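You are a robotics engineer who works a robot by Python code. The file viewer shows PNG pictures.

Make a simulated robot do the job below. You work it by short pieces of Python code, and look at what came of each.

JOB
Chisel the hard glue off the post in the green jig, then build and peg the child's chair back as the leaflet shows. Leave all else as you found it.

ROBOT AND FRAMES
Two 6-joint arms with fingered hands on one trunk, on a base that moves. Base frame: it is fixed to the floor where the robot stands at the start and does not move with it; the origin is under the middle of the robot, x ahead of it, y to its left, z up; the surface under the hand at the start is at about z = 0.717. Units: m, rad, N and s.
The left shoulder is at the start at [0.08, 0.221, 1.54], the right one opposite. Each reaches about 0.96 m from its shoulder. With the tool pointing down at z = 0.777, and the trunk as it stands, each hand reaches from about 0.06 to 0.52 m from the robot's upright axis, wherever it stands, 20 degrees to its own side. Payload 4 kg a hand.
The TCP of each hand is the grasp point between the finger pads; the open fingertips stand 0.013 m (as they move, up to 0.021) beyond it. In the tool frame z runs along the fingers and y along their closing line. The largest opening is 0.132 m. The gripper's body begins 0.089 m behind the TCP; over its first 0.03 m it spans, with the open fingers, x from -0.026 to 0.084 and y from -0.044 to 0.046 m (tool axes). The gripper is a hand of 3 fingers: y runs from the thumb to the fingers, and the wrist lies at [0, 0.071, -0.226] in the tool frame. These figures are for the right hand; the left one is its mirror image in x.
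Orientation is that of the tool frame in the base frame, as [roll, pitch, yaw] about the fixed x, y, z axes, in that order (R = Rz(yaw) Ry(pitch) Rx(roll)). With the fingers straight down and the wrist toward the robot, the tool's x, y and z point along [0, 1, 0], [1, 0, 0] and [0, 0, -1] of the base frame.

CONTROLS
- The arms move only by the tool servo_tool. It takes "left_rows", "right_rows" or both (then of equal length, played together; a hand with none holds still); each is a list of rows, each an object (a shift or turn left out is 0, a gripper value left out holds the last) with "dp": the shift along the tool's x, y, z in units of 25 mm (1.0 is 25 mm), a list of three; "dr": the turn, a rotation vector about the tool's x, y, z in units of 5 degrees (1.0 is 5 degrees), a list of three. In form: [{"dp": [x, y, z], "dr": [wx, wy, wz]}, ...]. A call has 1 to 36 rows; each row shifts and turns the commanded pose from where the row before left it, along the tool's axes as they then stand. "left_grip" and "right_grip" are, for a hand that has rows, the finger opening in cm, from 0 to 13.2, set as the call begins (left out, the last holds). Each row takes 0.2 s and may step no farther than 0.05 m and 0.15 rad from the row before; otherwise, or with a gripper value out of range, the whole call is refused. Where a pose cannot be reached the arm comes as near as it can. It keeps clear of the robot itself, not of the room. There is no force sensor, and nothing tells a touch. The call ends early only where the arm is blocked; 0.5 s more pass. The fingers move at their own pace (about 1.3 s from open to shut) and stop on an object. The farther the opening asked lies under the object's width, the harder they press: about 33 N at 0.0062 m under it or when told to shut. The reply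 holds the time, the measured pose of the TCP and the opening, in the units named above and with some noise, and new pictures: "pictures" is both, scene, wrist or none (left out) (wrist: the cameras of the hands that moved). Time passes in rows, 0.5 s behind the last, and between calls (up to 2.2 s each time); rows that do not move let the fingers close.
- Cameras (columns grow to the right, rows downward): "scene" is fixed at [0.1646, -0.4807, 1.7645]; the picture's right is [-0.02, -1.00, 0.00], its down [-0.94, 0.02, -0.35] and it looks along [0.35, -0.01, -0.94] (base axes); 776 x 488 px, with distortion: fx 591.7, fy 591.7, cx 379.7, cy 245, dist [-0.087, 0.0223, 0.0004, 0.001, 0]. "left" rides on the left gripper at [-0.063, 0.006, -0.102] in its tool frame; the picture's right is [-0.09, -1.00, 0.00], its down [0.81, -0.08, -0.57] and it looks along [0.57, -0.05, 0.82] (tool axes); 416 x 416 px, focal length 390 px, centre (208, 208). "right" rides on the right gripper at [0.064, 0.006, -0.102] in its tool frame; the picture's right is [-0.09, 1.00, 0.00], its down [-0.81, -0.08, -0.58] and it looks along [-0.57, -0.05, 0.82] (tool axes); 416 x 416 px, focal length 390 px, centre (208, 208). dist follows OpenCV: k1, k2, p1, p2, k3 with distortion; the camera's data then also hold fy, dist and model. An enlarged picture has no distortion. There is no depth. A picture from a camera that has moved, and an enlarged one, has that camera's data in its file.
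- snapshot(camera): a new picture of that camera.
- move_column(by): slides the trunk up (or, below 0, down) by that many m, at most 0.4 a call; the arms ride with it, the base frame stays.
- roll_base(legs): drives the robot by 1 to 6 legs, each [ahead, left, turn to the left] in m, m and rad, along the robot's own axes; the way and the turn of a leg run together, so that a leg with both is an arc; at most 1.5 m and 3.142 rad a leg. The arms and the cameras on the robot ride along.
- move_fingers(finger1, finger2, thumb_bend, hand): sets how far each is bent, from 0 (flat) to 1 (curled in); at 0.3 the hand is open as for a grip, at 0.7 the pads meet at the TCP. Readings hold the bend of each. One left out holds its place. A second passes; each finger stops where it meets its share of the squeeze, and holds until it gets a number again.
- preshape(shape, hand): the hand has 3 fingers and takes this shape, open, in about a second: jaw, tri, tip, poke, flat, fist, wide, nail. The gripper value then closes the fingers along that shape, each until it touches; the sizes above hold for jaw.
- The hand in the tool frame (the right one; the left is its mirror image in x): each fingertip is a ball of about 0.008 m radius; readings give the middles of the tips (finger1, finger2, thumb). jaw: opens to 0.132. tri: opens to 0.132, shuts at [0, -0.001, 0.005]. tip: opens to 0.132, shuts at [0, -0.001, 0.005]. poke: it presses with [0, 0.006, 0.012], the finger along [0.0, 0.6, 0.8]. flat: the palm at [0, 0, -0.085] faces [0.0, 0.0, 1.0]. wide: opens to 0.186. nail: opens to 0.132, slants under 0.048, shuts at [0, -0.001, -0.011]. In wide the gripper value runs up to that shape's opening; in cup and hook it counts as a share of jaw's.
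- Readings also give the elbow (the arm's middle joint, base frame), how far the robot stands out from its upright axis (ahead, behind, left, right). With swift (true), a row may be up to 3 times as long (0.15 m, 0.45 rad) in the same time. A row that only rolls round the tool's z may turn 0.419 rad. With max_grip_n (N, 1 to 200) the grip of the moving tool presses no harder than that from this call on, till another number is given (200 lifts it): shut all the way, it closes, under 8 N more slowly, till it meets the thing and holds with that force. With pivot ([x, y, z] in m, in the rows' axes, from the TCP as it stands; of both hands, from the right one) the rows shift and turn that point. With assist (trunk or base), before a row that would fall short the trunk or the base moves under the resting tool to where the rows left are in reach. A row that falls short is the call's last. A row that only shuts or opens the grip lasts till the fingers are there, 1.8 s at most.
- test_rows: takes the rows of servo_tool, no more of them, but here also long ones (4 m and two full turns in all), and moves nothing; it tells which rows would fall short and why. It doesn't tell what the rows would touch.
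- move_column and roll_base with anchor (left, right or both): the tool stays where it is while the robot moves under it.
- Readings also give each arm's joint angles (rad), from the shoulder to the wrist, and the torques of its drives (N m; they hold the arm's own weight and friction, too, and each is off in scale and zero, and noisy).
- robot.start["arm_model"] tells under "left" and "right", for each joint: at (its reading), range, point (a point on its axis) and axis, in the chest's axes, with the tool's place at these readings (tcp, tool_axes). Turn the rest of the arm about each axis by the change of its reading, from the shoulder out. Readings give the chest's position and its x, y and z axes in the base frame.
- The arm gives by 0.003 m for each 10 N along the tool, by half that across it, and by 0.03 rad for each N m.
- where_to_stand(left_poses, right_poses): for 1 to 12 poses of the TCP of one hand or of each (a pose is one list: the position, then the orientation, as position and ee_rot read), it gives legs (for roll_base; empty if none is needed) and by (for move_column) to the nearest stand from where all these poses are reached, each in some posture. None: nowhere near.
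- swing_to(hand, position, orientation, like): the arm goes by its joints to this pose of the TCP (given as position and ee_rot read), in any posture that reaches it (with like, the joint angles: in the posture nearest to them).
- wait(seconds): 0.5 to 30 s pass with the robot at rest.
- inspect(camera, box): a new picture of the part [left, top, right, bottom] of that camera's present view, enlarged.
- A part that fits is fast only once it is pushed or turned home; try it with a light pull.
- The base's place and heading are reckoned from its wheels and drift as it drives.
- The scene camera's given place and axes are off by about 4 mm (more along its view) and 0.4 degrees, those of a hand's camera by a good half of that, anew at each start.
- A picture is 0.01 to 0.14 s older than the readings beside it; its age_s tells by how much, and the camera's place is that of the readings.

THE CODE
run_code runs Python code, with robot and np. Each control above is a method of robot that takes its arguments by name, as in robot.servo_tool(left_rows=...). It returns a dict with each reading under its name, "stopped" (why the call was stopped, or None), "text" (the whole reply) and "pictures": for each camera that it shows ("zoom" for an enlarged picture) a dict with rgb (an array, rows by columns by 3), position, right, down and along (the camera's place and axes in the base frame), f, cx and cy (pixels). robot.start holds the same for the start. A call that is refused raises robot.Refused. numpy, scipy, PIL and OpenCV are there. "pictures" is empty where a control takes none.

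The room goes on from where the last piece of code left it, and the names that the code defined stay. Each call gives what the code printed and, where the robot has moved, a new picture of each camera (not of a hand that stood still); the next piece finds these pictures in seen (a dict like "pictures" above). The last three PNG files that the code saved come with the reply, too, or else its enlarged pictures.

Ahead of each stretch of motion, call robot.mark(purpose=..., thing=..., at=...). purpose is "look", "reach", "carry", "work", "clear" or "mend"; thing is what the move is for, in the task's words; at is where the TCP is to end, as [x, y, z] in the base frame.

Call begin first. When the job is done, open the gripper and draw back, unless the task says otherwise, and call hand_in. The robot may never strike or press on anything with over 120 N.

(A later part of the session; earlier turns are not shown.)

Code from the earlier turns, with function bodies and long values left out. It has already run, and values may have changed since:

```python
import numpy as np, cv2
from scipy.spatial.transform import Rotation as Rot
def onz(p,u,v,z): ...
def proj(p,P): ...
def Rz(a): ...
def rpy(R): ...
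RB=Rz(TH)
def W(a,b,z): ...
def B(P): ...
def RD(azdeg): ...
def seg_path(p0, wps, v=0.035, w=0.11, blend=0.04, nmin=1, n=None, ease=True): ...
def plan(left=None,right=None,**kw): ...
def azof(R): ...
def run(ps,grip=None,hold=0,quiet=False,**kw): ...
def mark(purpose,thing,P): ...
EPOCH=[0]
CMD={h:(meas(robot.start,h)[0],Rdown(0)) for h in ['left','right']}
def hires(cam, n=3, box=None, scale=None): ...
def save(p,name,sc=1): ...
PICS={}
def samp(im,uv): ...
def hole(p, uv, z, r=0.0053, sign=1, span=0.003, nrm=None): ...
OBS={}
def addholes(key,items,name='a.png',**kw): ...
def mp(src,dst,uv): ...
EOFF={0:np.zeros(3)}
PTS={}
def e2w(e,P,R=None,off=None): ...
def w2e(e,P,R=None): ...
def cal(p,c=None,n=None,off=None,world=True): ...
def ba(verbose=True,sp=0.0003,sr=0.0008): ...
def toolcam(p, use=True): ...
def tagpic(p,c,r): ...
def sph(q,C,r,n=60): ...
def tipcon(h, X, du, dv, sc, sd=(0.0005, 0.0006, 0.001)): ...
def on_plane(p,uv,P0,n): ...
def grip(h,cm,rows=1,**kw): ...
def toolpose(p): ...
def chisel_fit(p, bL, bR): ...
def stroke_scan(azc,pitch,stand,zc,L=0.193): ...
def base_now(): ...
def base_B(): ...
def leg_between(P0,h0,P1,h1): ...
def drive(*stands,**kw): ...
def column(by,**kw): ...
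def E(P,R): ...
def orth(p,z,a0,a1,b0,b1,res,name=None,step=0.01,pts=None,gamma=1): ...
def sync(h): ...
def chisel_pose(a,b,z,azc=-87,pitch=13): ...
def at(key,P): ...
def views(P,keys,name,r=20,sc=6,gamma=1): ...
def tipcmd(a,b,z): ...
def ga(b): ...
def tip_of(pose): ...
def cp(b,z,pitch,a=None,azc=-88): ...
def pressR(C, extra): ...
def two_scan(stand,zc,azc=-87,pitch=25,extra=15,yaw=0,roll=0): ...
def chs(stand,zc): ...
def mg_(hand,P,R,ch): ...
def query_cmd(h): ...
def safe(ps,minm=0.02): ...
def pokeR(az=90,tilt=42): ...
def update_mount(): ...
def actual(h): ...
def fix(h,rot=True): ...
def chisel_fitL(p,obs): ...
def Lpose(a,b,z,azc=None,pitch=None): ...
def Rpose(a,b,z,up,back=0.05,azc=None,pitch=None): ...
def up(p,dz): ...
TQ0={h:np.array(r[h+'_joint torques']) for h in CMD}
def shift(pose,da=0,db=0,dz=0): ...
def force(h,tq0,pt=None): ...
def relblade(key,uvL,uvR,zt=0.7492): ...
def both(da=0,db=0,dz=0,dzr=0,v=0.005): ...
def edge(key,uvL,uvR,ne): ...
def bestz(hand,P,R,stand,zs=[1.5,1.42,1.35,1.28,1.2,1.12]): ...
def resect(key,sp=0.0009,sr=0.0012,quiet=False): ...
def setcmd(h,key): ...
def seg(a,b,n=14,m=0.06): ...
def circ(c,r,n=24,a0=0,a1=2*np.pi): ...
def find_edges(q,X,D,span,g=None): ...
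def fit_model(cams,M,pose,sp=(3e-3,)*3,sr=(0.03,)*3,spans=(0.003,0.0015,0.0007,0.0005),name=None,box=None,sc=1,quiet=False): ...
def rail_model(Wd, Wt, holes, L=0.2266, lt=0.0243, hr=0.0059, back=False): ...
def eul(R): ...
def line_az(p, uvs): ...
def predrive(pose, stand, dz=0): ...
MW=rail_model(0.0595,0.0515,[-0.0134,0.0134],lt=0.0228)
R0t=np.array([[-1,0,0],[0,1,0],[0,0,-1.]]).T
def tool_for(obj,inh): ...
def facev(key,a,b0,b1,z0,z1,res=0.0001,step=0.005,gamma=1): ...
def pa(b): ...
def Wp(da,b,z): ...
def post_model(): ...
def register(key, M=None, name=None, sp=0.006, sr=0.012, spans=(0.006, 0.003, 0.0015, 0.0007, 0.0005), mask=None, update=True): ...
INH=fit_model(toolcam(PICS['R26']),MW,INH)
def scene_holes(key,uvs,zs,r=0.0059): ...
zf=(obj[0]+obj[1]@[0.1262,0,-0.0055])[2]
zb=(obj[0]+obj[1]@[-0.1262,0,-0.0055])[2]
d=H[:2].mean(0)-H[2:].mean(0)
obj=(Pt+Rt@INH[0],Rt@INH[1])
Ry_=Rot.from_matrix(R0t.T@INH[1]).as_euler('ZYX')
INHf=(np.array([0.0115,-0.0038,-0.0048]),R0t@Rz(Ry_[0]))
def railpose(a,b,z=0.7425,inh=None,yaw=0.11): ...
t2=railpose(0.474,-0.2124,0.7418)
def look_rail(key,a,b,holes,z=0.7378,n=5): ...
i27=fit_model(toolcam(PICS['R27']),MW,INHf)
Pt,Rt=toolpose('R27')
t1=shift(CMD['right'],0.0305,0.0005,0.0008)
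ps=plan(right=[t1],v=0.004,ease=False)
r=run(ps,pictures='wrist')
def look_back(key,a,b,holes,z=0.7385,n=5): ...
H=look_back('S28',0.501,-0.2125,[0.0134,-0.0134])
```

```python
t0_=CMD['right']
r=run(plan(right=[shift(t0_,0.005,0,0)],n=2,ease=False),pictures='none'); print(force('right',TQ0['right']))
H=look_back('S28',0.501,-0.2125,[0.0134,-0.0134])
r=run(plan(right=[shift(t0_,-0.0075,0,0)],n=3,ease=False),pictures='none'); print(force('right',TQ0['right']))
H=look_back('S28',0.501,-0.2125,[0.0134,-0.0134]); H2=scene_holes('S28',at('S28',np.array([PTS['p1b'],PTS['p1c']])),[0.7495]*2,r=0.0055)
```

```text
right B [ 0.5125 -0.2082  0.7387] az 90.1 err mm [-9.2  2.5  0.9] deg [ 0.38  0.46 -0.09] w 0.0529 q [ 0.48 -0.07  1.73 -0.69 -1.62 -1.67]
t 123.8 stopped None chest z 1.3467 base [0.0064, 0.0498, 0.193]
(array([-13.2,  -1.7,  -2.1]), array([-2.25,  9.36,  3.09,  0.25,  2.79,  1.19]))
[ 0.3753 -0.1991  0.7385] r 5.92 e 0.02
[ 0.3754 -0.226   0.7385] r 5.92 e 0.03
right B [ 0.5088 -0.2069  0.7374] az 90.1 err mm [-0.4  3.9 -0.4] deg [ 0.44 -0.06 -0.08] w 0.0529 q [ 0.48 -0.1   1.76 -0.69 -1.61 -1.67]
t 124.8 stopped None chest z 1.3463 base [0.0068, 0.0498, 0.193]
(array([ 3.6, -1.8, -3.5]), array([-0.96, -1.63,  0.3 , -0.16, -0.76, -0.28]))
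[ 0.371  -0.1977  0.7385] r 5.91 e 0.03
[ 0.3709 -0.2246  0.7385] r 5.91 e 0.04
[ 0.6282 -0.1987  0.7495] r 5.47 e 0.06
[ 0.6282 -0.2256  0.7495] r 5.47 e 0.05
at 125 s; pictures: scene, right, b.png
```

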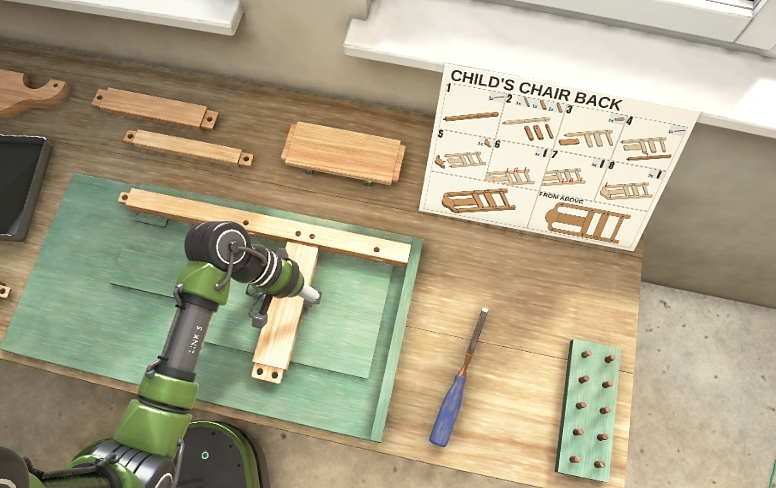

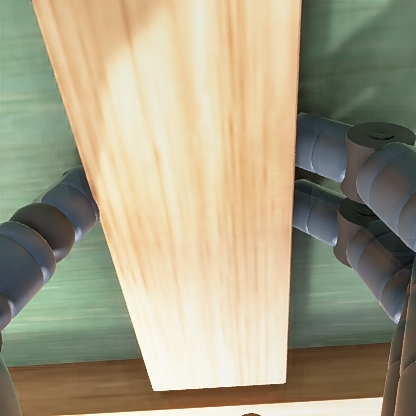

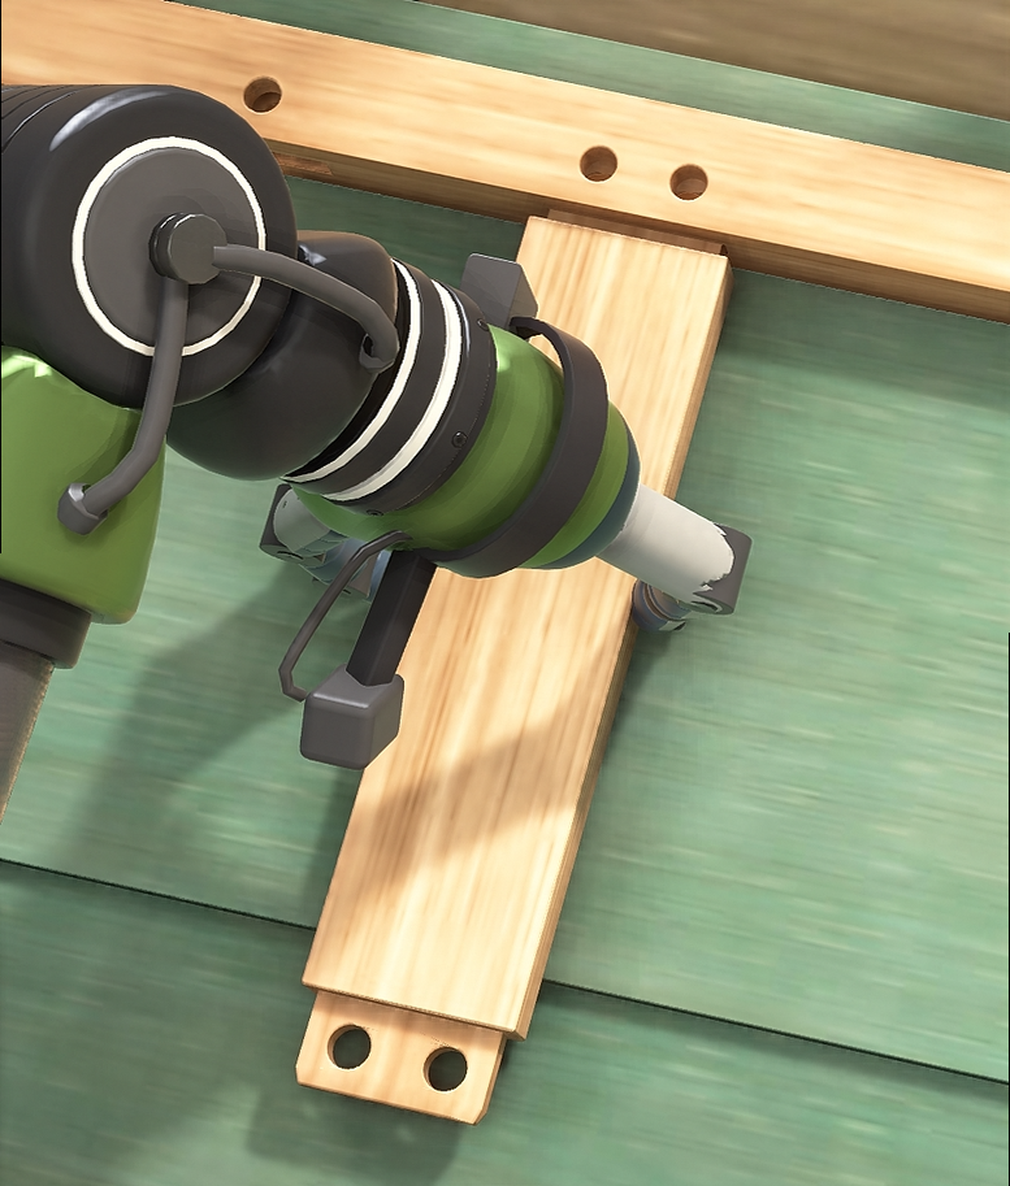

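```python
r=run(plan(right=[shift(t0_,0.0,-0.0008,0)],n=3,ease=False),pictures='none'); print(force('right',TQ0['right']))
mark('clear','wide rail',CMD['right'][0]+[0,0,0.05])
r=grip('right',7.5,pictures='none')
fix('right')
P,R=CMD['right']
Cn=(PTS['n1']+PTS['n2'])/2; dn=PTS['n1']-PTS['n2']; print(B(Cn),np.degrees(np.arctan2(*B(dn)[1::-1])))
azn=np.degrees(np.arctan2(*B(dn)[1::-1]))+90
hov=E(Cn*[1,1,0]+[0,0,0.795],RD(azn))
ps=plan(right=[(P+[0,0,0.06],R),E(W(0.66,-0.06,0.82),RD(140)),hov],v=0.04,blend=0.03); safe(ps)
mark('reach','narrow rail',Cn)
r=run(ps,pictures='wrist')
PICS['R29']=hires('right',3); save(PICS['R29'],'a.png')
H=look_back('S29',0.501,-0.2125,[0.0134,-0.0134])
```

```text
right B [ 0.5133 -0.2089  0.7371] az 90.3 err mm [-3.4  2.6 -0.7] deg [0.26 0.17 0.14] w 0.053 q [ 0.48 -0.08  1.75 -0.69 -1.61 -1.68]
t 125.7 stopped None chest z 1.3463 base [0.0065, 0.0499, 0.193]
(array([-1.3,  0. , -2.8]), array([-0.26,  1.87,  1.16, -0.24,  0.25,  0.17]))
right B [ 0.515  -0.2097  0.7381] az 90.2 err mm [-1.7  1.8  0.3] deg [0.21 0.06 0.09] w 0.0754 q [ 0.48 -0.08  1.74 -0.69 -1.61 -1.67]
t 127.0 stopped None chest z 1.3463 base [0.0066, 0.0498, 0.193]
fix right [-0.8  0.8  0.2] [ 0.14 -0.03  0.06]
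[0.7717 0.079  0.7203] 89.75359854630993
right rows 18 err 0.0000 margin (0.29, 4, 2) dq 0.10 elbow z 0.97 q [ 0.07  0.57  1.02 -0.28 -0.94 -2.7 ]
right B [0.7712 0.0785 0.7934] az 179.8 err mm [ 0.2  0.9 -1.6] deg [-0.34 -0.03 -0.23] w 0.0747 q [ 0.07  0.55  1.05 -0.29 -0.96 -2.7 ]
t 131.1 stopped None chest z 1.3462 base [0.0066, 0.0498, 0.193]
[ 0.3752 -0.2007  0.7385] r 5.92 e 0.04
[ 0.3754 -0.2276  0.7385] r 5.90 e 0.04
at 131 s; pictures: scene, right, a.png, b.png
```

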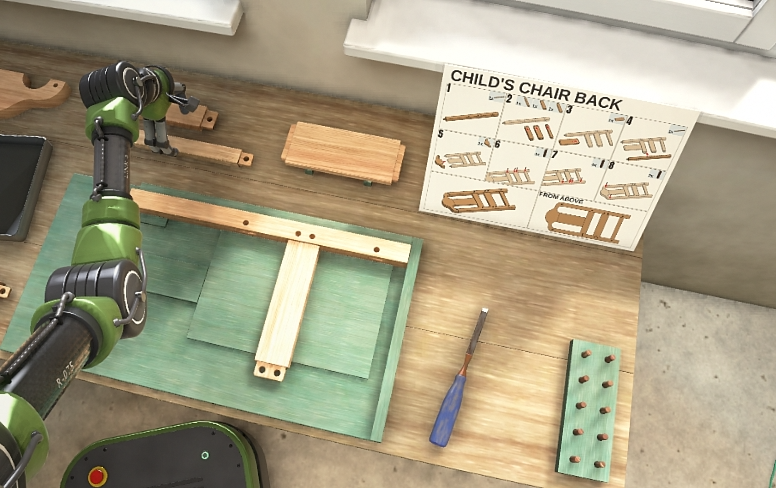

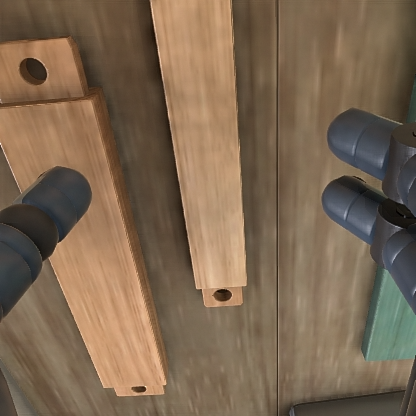

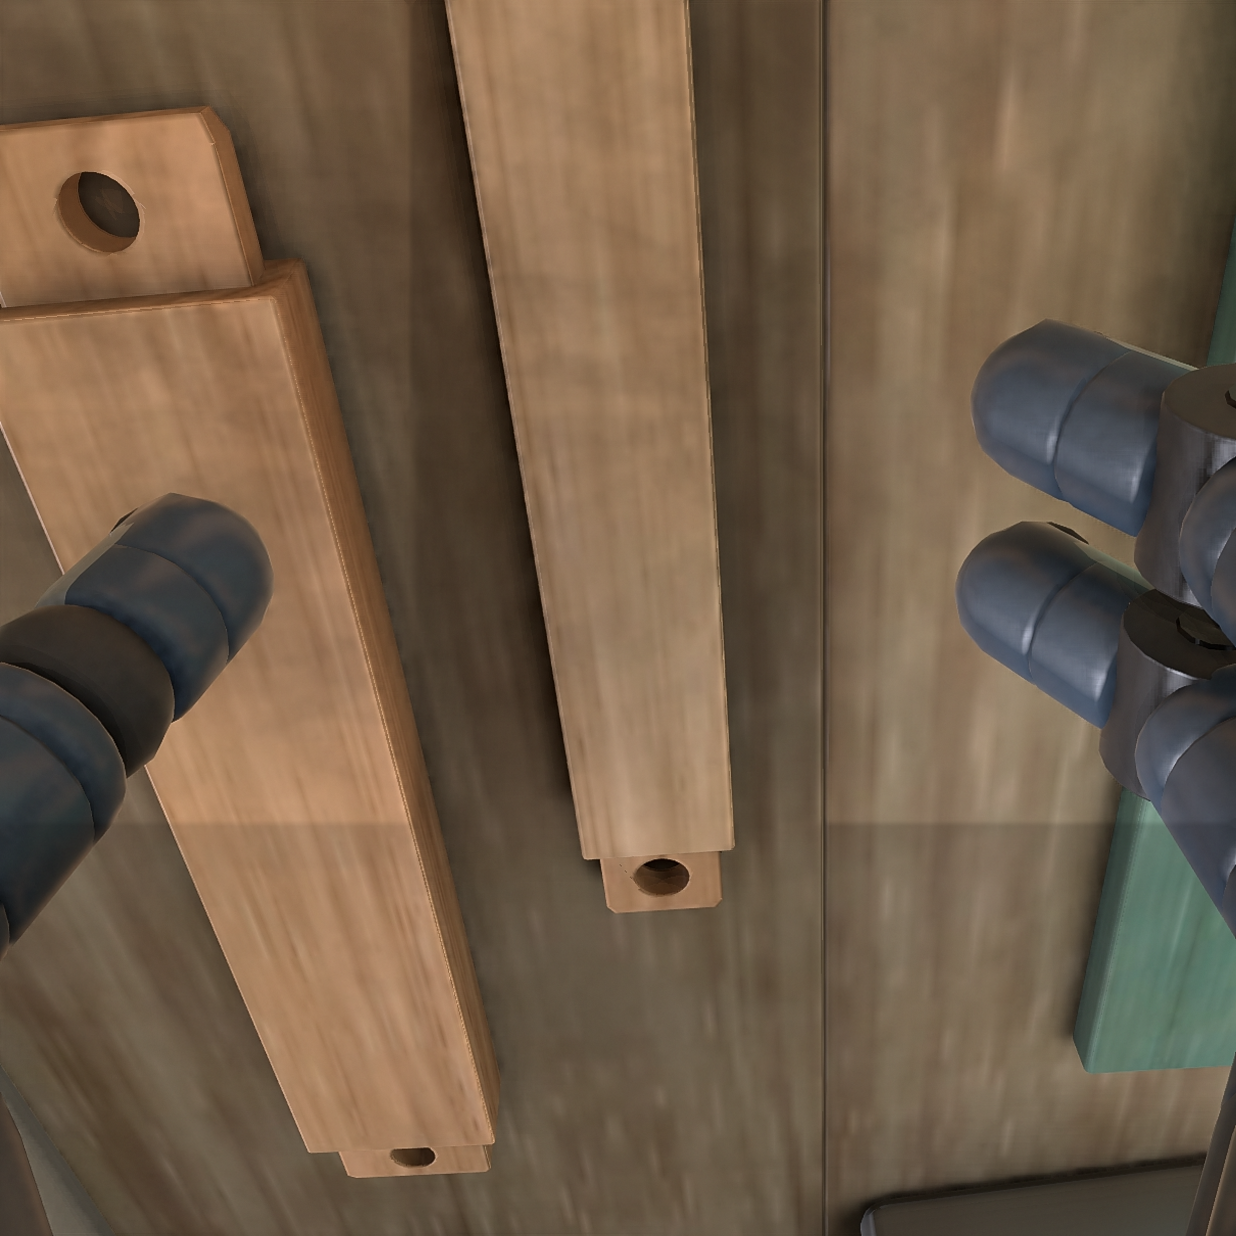

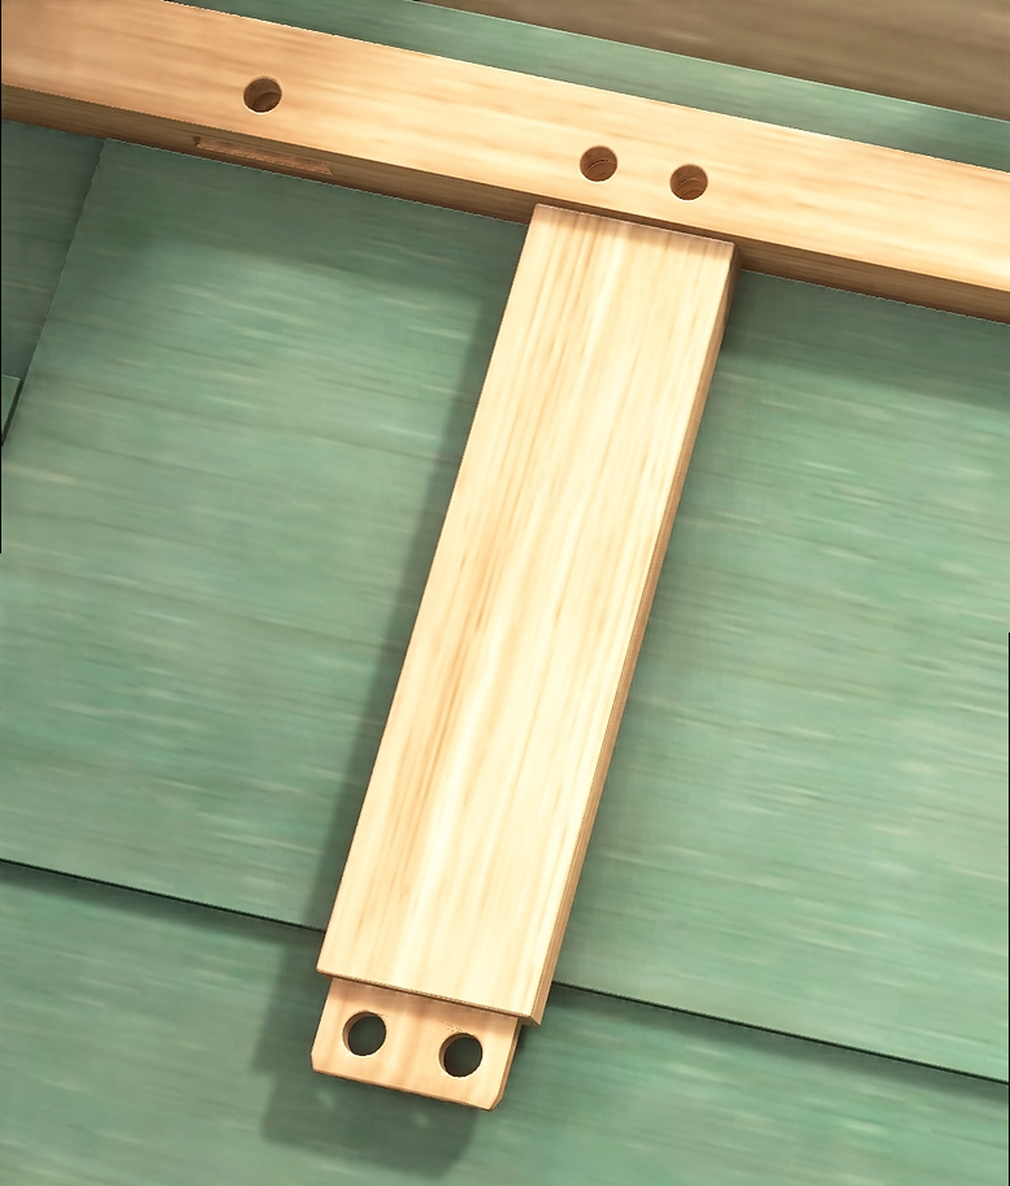

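```python
ims=addholes('R29',[('n1',(661,876),0.7204),('m2',(100,211),0.7204)])
OBS[('R29','fenL')]=np.array([1088,1072.])
resect('R29',sp=0.002,sr=0.002)
for Wd in [0.0315,0.032,0.0325]:
    MN=rail_model(Wd,0.026,[0],lt=0.0228)
    o=fit_model(cal('R29'),MN,(Cn+[0,0,0.0055],RB@Rz(np.radians(azn-90))),name='a.png'); print(Wd,B(o[0]),eul(o[1]))
```

```text
R29 n1 [661.5 877.3] r 5.95 e 0.04
R29 m2 [ 98.5 212.5] r 5.88 e 0.04
R29 res 73.58 tool [0.769  0.0769 0.7938] az 179.88 | cam [ 3.7  2.5 -0. ] meas [ 2.9  3.  -0.4] cmd [2.7 2.2 1.2]
fit: med [0.034] mm, good [92], moved [-1.81  0.25  1.4 ] [-0.33 -0.03  0.36]
0.0315 [0.7715 0.0772 0.7272] [90.11 -0.03 -0.33]
fit: med [0.038] mm, good [96], moved [ 0.51  0.13 -1.29] [-0.63 -0.29  0.34]
0.032 [0.7716 0.0795 0.7245] [90.1  -0.29 -0.63]
fit: med [0.053] mm, good [102], moved [ 2.7  -0.04 -4.06] [-0.65 -0.65  0.34]
0.0325 [0.7718 0.0817 0.7218] [90.1  -0.64 -0.65]
at 131 s; pictures: a.png
```

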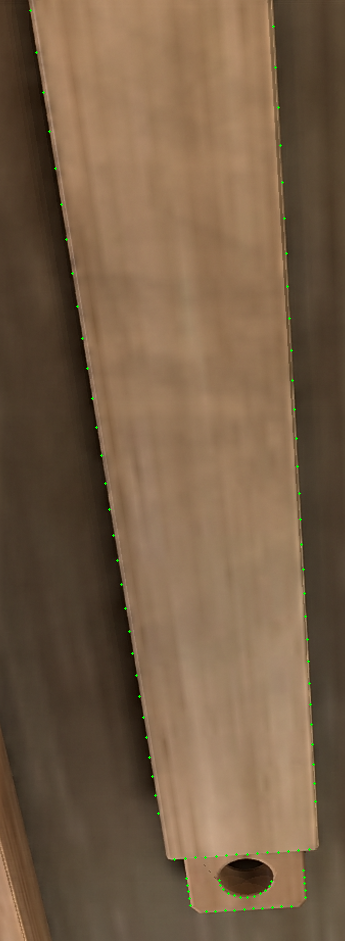

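```python
OBS.pop(('R29','fenL')); resect('R29',sp=0.002,sr=0.002)
MN=rail_model(0.0317,0.026,[0],lt=0.0228)
o=fit_model(cal('R29'),MN,(Cn+[0,0,0.0055],RB@Rz(np.radians(azn-90)))); print(B(o[0]),eul(o[1]))
setcmd('right','R29')
Rg=RD(eul(o[1])[0]+90); Pg=o[0]*[1,1,0]+[0,0,0.7208]+o[1][:,0]*0.003
ps=plan(right=[E(Pg+[0,0,0.02],Rg)],v=0.02); ps['right']+=seg_path(ps['right'][-1],[E(Pg,Rg)],v=0.007,ease=False); safe(ps)
r=run(ps,grip={'right':4.2},pictures='none')
r=grip('right',0.0,pictures='wrist'); print(r['right_fingertips'])
PICS['R30']=hires('right',3); INHf=fit_model(toolcam(PICS['R30']),MN,(np.array([0.003,0,-0.005]),R0t),name='a.png'); Pt,Rt=toolpose('R30'); print(INHf[0],B(Pt),B(Pt+Rt@INHf[0]),eul(Rt@INHf[1]))
```

```text
R29 res 0.06 tool [0.7698 0.0776 0.794 ] az 179.59 | cam [ 2.9  1.8 -0.3] meas [ 2.1  2.3 -0.6] cmd [1.9 1.4 1. ]
fit: med [0.034] mm, good [92], moved [-0.4  -0.09  0.56] [0.09 0.01 0.07]
[0.7718 0.0786 0.7264] [89.82  0.01  0.09]
right rows 8 err 0.0000 margin (0.31, 5, 0) dq 0.07 elbow z 1.05 q [ 0.07  0.64  0.67 -0.36 -0.68 -2.58]
right B [0.7729 0.0834 0.719 ] az -179.7 err mm [ 1.8  3.1 -1.8] deg [0.34 0.15 0.22] w 0.0409 q [ 0.07  0.64  0.69 -0.35 -0.7  -2.59]
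t 133.1 stopped None chest z 1.3435 base [0.0066, 0.0498, 0.193]
right B [0.7726 0.0833 0.7187] az -179.7 err mm [ 1.5  3.  -2.1] deg [0.34 0.21 0.22] w 0.0292 q [ 0.07  0.64  0.69 -0.35 -0.69 -2.59]
t 134.4 stopped None chest z 1.3434 base [0.0066, 0.0498, 0.193]
[[0.0113, 0.0218, 0.0053], [-0.0121, 0.0224, 0.0052], [-0.0006, -0.0193, 0.0018]]
fit: med [0.056] mm, good [82], moved [2.86 1.59 1.42] [-3.19  1.06 -0.37]
[ 0.0001  0.0016 -0.0064] [0.7749 0.0844 0.7204] [0.7734 0.0842 0.7269] [89.54  0.82 -3.06]
at 134 s; pictures: scene, right, a.png
```

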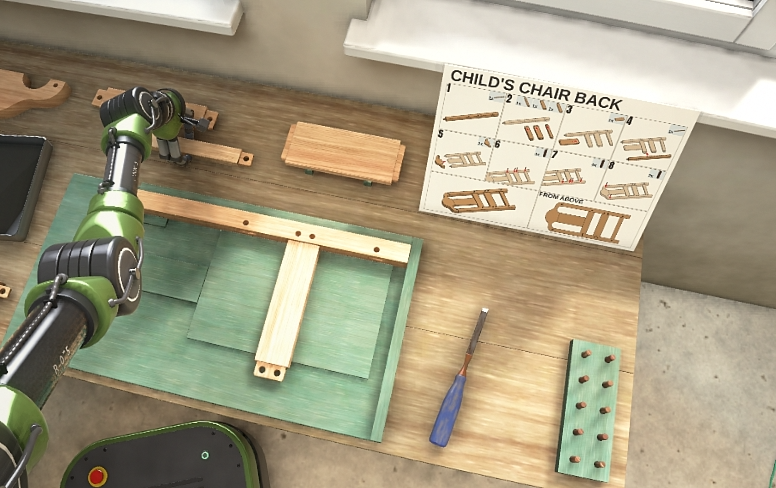

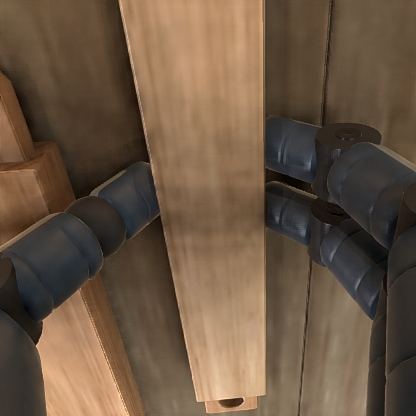

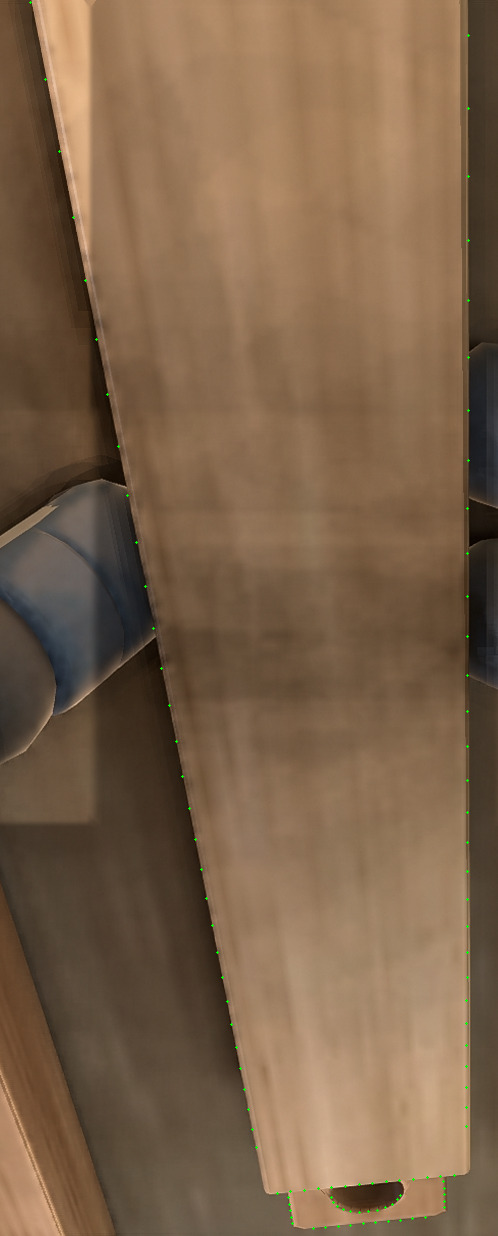

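```python
P,R=CMD['right']
hov=railpose(0.470,-0.3472,0.762)
ps=plan(right=[(P+[0,0,0.07],R),E(W(0.60,-0.17,0.82),RD(130)),up(hov,0.035),hov],v=0.04,blend=0.035); safe(ps)
for p in ps['right'][::2]: print(B(p[0]).round(3),round(azof(p[1])))
mark('carry','narrow rail',railpose(0.502,-0.3472)[0])
r=run(ps,pictures='wrist')
PICS['R31']=hires('right',3); INH=fit_model(toolcam(PICS['R31']),MN,INHf); Pt,Rt=toolpose('R31'); obj=(Pt+Rt@INH[0],Rt@INH[1]); print(INH[0],B(obj[0]),eul(obj[1]))
save(PICS['R31'],'a.png')
```

```text
right rows 19 err 0.0000 margin (0.33, 5, 1) dq 0.16 elbow z 0.97 q [ 0.94 -0.08  1.81 -0.55 -1.39 -2.08]
[0.771 0.08  0.738] -180
[0.761 0.065 0.79 ] 177
[0.72  0.005 0.799] 165
[ 0.679 -0.056  0.807] 153
[ 0.638 -0.117  0.814] 141
[ 0.597 -0.177  0.818] 129
[ 0.557 -0.232  0.81 ] 117
[ 0.518 -0.287  0.801] 105
[ 0.479 -0.341  0.792] 93
[ 0.472 -0.351  0.756] 91
right B [ 0.4733 -0.3501  0.7517] az 91.2 err mm [ 1.6  1.1 -3.8] deg [0.22 0.27 0.44] w 0.028 q [ 0.93 -0.08  1.81 -0.55 -1.39 -2.08]
t 138.7 stopped None chest z 1.344 base [0.0066, 0.0498, 0.193]
fit: med [0.049] mm, good [99], moved [-2.02 -0.86 -0.13] [ 1.12 -0.59  0.11]
[ 0.0022  0.0007 -0.0064] [ 0.4713 -0.347   0.7587] [ 0.48 -0.37  1.35]
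at 139 s; pictures: scene, right, a.png
```

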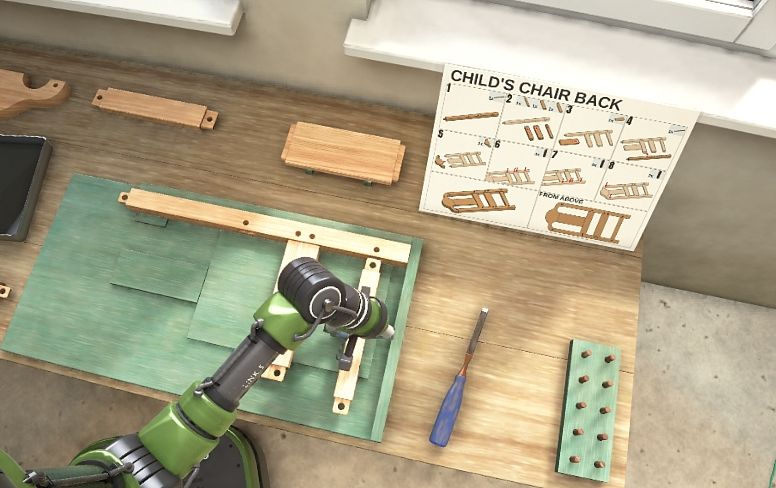

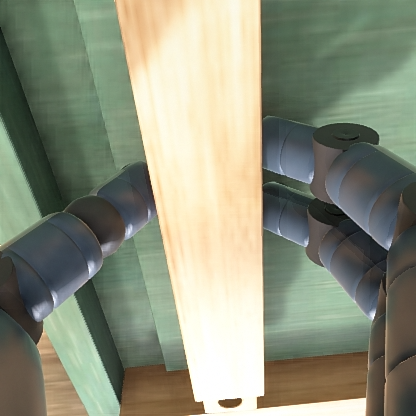

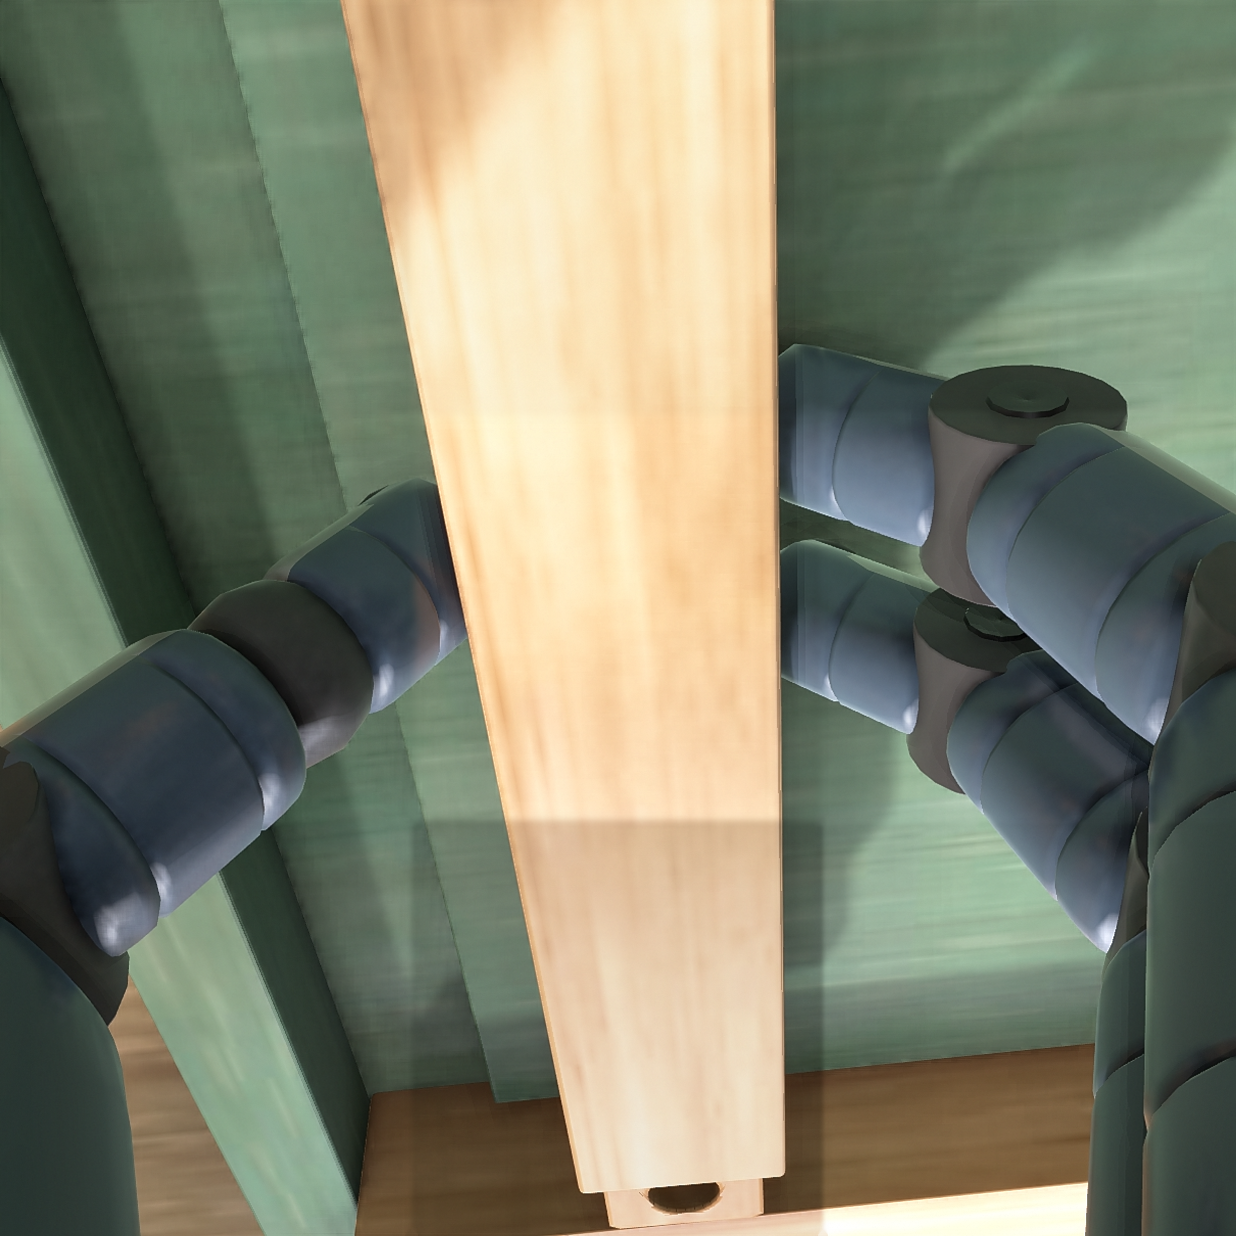

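```python
import inspect as _insp
import dis
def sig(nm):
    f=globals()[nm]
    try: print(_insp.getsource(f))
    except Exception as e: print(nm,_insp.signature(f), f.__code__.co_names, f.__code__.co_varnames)
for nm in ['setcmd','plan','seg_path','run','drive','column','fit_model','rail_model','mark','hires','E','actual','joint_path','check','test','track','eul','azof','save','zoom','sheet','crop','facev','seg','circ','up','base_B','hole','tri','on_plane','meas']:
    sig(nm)
print(B(CMD['right'][0]),B(CMD['left'][0]))
print(INH, INHf)
print(list(PICS.keys()))
```

```text
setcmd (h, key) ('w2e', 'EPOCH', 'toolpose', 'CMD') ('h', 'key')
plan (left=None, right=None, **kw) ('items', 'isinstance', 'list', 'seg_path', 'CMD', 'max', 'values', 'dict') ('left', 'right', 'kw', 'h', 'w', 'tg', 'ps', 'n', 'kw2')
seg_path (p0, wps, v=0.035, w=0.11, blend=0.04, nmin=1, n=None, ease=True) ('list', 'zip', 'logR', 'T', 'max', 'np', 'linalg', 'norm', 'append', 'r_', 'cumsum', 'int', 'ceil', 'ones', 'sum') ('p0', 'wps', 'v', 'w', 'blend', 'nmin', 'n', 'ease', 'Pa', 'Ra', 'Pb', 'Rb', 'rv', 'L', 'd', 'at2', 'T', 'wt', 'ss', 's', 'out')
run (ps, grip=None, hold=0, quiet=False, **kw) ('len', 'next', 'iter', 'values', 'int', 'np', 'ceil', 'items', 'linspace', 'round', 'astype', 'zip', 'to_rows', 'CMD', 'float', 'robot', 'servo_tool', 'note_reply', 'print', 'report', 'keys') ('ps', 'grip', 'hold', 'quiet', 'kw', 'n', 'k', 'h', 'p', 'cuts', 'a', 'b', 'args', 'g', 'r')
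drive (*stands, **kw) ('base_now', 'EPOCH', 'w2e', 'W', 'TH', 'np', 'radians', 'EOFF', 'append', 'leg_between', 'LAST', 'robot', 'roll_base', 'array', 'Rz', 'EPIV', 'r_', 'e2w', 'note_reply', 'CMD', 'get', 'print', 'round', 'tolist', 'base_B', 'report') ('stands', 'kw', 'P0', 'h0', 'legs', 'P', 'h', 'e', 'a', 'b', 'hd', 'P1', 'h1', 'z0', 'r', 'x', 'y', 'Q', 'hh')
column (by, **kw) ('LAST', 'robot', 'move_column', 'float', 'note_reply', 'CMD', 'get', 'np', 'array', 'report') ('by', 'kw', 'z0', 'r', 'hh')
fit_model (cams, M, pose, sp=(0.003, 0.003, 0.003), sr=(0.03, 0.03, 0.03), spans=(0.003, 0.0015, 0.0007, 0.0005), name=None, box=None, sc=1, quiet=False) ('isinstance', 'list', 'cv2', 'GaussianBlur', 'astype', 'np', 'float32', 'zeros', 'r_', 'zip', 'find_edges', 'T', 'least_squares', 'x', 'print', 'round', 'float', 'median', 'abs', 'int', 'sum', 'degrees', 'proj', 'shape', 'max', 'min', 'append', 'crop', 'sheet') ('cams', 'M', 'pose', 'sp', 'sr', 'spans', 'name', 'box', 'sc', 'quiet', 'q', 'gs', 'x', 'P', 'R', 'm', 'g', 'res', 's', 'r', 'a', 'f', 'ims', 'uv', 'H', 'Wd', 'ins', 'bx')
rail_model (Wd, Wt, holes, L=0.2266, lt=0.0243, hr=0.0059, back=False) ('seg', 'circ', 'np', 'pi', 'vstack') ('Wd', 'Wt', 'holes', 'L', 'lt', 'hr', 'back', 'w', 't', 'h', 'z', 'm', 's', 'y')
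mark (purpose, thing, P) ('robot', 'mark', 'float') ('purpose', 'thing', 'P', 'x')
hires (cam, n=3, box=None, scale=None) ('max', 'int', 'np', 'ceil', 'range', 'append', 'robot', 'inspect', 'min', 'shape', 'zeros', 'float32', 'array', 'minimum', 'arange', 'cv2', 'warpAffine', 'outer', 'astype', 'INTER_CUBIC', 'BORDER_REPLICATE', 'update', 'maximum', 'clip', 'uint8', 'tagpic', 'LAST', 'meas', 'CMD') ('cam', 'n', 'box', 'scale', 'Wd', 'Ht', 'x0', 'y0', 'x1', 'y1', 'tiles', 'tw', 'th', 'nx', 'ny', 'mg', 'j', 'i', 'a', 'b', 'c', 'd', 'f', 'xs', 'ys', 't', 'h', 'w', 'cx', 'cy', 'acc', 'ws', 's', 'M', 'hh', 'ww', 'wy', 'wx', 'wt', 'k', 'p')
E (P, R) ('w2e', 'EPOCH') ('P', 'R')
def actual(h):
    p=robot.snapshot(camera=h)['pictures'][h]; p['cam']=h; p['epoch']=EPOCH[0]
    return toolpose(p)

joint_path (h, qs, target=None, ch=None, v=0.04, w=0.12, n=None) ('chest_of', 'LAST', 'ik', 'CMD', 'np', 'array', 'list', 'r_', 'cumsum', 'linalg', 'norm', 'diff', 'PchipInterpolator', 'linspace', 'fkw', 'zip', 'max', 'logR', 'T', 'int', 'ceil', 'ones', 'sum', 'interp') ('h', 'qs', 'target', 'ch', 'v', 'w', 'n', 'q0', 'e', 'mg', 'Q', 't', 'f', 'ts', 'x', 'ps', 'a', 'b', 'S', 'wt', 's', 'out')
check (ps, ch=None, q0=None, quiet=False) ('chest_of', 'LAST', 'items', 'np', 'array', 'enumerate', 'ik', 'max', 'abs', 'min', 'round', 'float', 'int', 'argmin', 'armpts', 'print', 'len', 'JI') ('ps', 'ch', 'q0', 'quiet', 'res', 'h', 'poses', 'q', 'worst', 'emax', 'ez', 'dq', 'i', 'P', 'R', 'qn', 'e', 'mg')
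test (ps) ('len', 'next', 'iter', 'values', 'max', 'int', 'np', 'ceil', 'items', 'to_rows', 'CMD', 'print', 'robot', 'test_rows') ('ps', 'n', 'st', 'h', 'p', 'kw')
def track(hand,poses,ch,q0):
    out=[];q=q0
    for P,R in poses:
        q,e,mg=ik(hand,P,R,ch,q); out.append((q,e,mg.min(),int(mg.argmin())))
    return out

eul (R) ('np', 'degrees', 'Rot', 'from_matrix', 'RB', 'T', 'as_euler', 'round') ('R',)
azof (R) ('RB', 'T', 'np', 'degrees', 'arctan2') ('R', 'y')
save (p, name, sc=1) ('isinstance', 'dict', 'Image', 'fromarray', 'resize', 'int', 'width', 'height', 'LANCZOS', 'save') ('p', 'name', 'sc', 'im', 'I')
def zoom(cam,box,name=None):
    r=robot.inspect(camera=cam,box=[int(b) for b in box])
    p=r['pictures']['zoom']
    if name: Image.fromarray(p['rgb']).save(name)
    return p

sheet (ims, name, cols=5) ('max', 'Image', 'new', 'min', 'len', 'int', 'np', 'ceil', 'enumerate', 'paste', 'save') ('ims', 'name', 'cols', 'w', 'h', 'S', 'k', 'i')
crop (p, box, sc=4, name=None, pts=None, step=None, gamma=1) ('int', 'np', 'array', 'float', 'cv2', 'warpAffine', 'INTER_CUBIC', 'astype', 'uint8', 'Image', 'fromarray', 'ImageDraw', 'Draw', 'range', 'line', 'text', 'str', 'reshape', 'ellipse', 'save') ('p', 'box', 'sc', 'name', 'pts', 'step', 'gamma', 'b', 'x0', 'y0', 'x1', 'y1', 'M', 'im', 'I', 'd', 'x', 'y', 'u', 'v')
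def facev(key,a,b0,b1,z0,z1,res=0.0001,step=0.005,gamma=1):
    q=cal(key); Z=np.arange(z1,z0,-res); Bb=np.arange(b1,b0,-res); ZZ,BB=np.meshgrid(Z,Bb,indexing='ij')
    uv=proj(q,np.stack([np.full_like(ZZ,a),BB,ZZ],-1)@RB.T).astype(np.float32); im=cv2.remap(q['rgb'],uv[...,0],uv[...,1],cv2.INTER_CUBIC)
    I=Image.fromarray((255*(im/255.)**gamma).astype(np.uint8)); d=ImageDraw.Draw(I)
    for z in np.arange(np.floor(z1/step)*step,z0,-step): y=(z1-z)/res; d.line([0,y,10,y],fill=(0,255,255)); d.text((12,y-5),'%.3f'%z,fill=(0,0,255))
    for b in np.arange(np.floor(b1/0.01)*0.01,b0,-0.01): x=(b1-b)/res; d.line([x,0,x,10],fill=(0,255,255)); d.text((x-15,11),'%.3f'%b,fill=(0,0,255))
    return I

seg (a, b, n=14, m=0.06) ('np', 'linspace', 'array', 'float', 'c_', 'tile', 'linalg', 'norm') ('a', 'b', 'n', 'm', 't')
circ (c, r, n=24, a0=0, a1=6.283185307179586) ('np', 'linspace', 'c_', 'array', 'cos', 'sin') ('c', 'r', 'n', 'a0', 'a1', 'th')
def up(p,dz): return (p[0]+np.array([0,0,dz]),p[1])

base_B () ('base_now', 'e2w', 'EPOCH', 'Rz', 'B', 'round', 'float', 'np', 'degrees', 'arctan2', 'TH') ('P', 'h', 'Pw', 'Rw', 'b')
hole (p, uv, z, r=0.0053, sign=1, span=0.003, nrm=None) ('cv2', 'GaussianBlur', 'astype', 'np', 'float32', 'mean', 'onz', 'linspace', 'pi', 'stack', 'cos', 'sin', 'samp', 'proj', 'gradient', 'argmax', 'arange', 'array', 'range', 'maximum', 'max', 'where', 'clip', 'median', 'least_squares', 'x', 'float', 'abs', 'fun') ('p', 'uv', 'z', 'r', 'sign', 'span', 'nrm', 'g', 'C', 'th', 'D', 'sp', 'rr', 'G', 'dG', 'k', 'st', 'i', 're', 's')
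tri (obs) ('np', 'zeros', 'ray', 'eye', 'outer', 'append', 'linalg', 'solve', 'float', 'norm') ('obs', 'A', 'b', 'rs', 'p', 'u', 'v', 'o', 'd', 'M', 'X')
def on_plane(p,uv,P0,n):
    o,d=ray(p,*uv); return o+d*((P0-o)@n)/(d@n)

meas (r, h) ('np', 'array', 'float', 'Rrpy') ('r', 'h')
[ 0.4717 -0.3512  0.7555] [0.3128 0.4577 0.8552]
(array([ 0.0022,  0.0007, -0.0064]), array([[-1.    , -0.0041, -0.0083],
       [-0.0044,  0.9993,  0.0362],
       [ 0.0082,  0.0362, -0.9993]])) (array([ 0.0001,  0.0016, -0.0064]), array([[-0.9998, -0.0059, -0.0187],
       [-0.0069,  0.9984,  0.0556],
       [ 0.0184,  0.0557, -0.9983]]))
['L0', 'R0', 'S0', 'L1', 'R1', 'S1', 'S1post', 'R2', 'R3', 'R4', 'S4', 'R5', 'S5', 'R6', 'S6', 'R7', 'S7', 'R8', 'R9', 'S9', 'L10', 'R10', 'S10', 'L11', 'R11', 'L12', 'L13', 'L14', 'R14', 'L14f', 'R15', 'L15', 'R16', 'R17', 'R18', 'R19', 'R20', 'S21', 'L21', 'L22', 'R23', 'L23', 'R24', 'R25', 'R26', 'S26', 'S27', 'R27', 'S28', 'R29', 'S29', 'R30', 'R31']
at 139 s; pictures: none, as the robot has not moved
```

```python
r=robot.snapshot(camera='scene')
from PIL import Image
Image.fromarray(r['pictures']['scene']['rgb']).resize((1552,976),Image.LANCZOS).save('a.png')
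import os; print(os.getcwd(), sorted(os.listdir('.')))
```

```text
/workdir/runs/start0 ['.link', '.mark', '.new', '.shown', 'a.png', 'b.png', 'c.png', 'now.json', 'pics', 'printed.txt']
at 139 s; pictures: a.png
```

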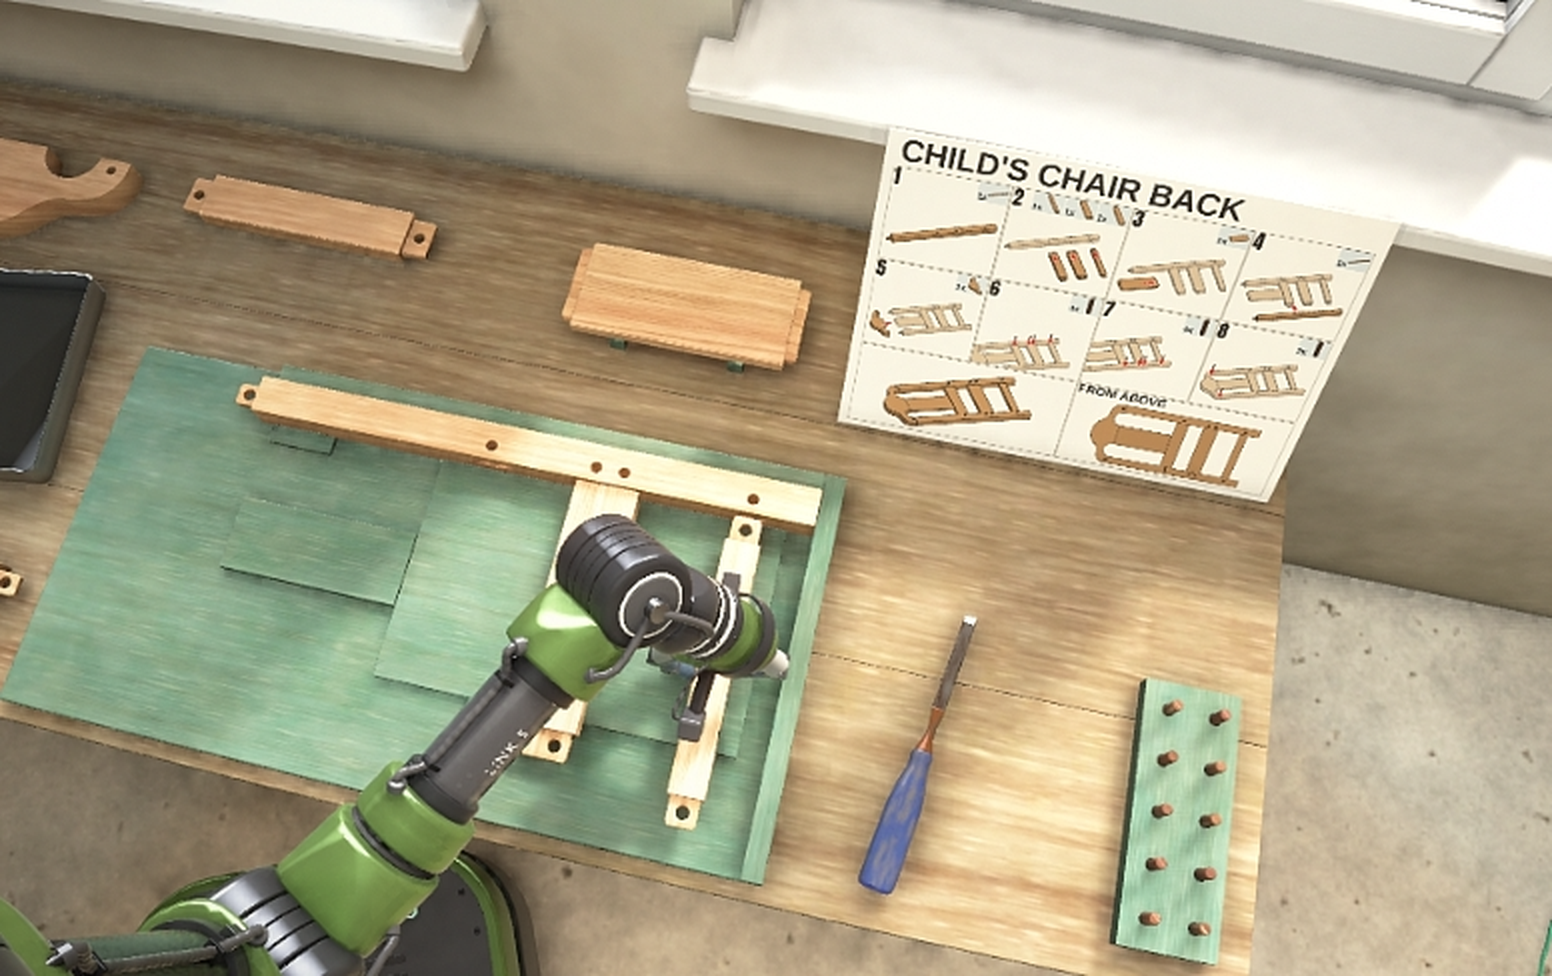

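```python
p=hires('scene',3,box=(415,55,705,255)); save(p,'a.png'); print(p['rgb'].shape)
H=look_rail('S31',0.4713,-0.347,[0],z=0.7537)
print(B(toolpose('R31')[0]), eul(toolpose('R31')[1]), B(e2w(EPOCH[0],*CMD['right'])[0]), eul(e2w(EPOCH[0],*CMD['right'])[1]))
```

```text
(944, 1446, 3)
[ 0.597  -0.3469  0.7537] r 5.93 e 0.04
[ 0.3441 -0.3498  0.7537] r 5.92 e 0.03
front [ 0.597  -0.3469  0.7537] yaw 0.66
[ 0.4735 -0.3473  0.7524] [-179.3     0.85  176.57] [ 0.4703 -0.3484  0.7555] [-179.55    1.07  176.81]
at 139 s; pictures: a.png, b.png
```

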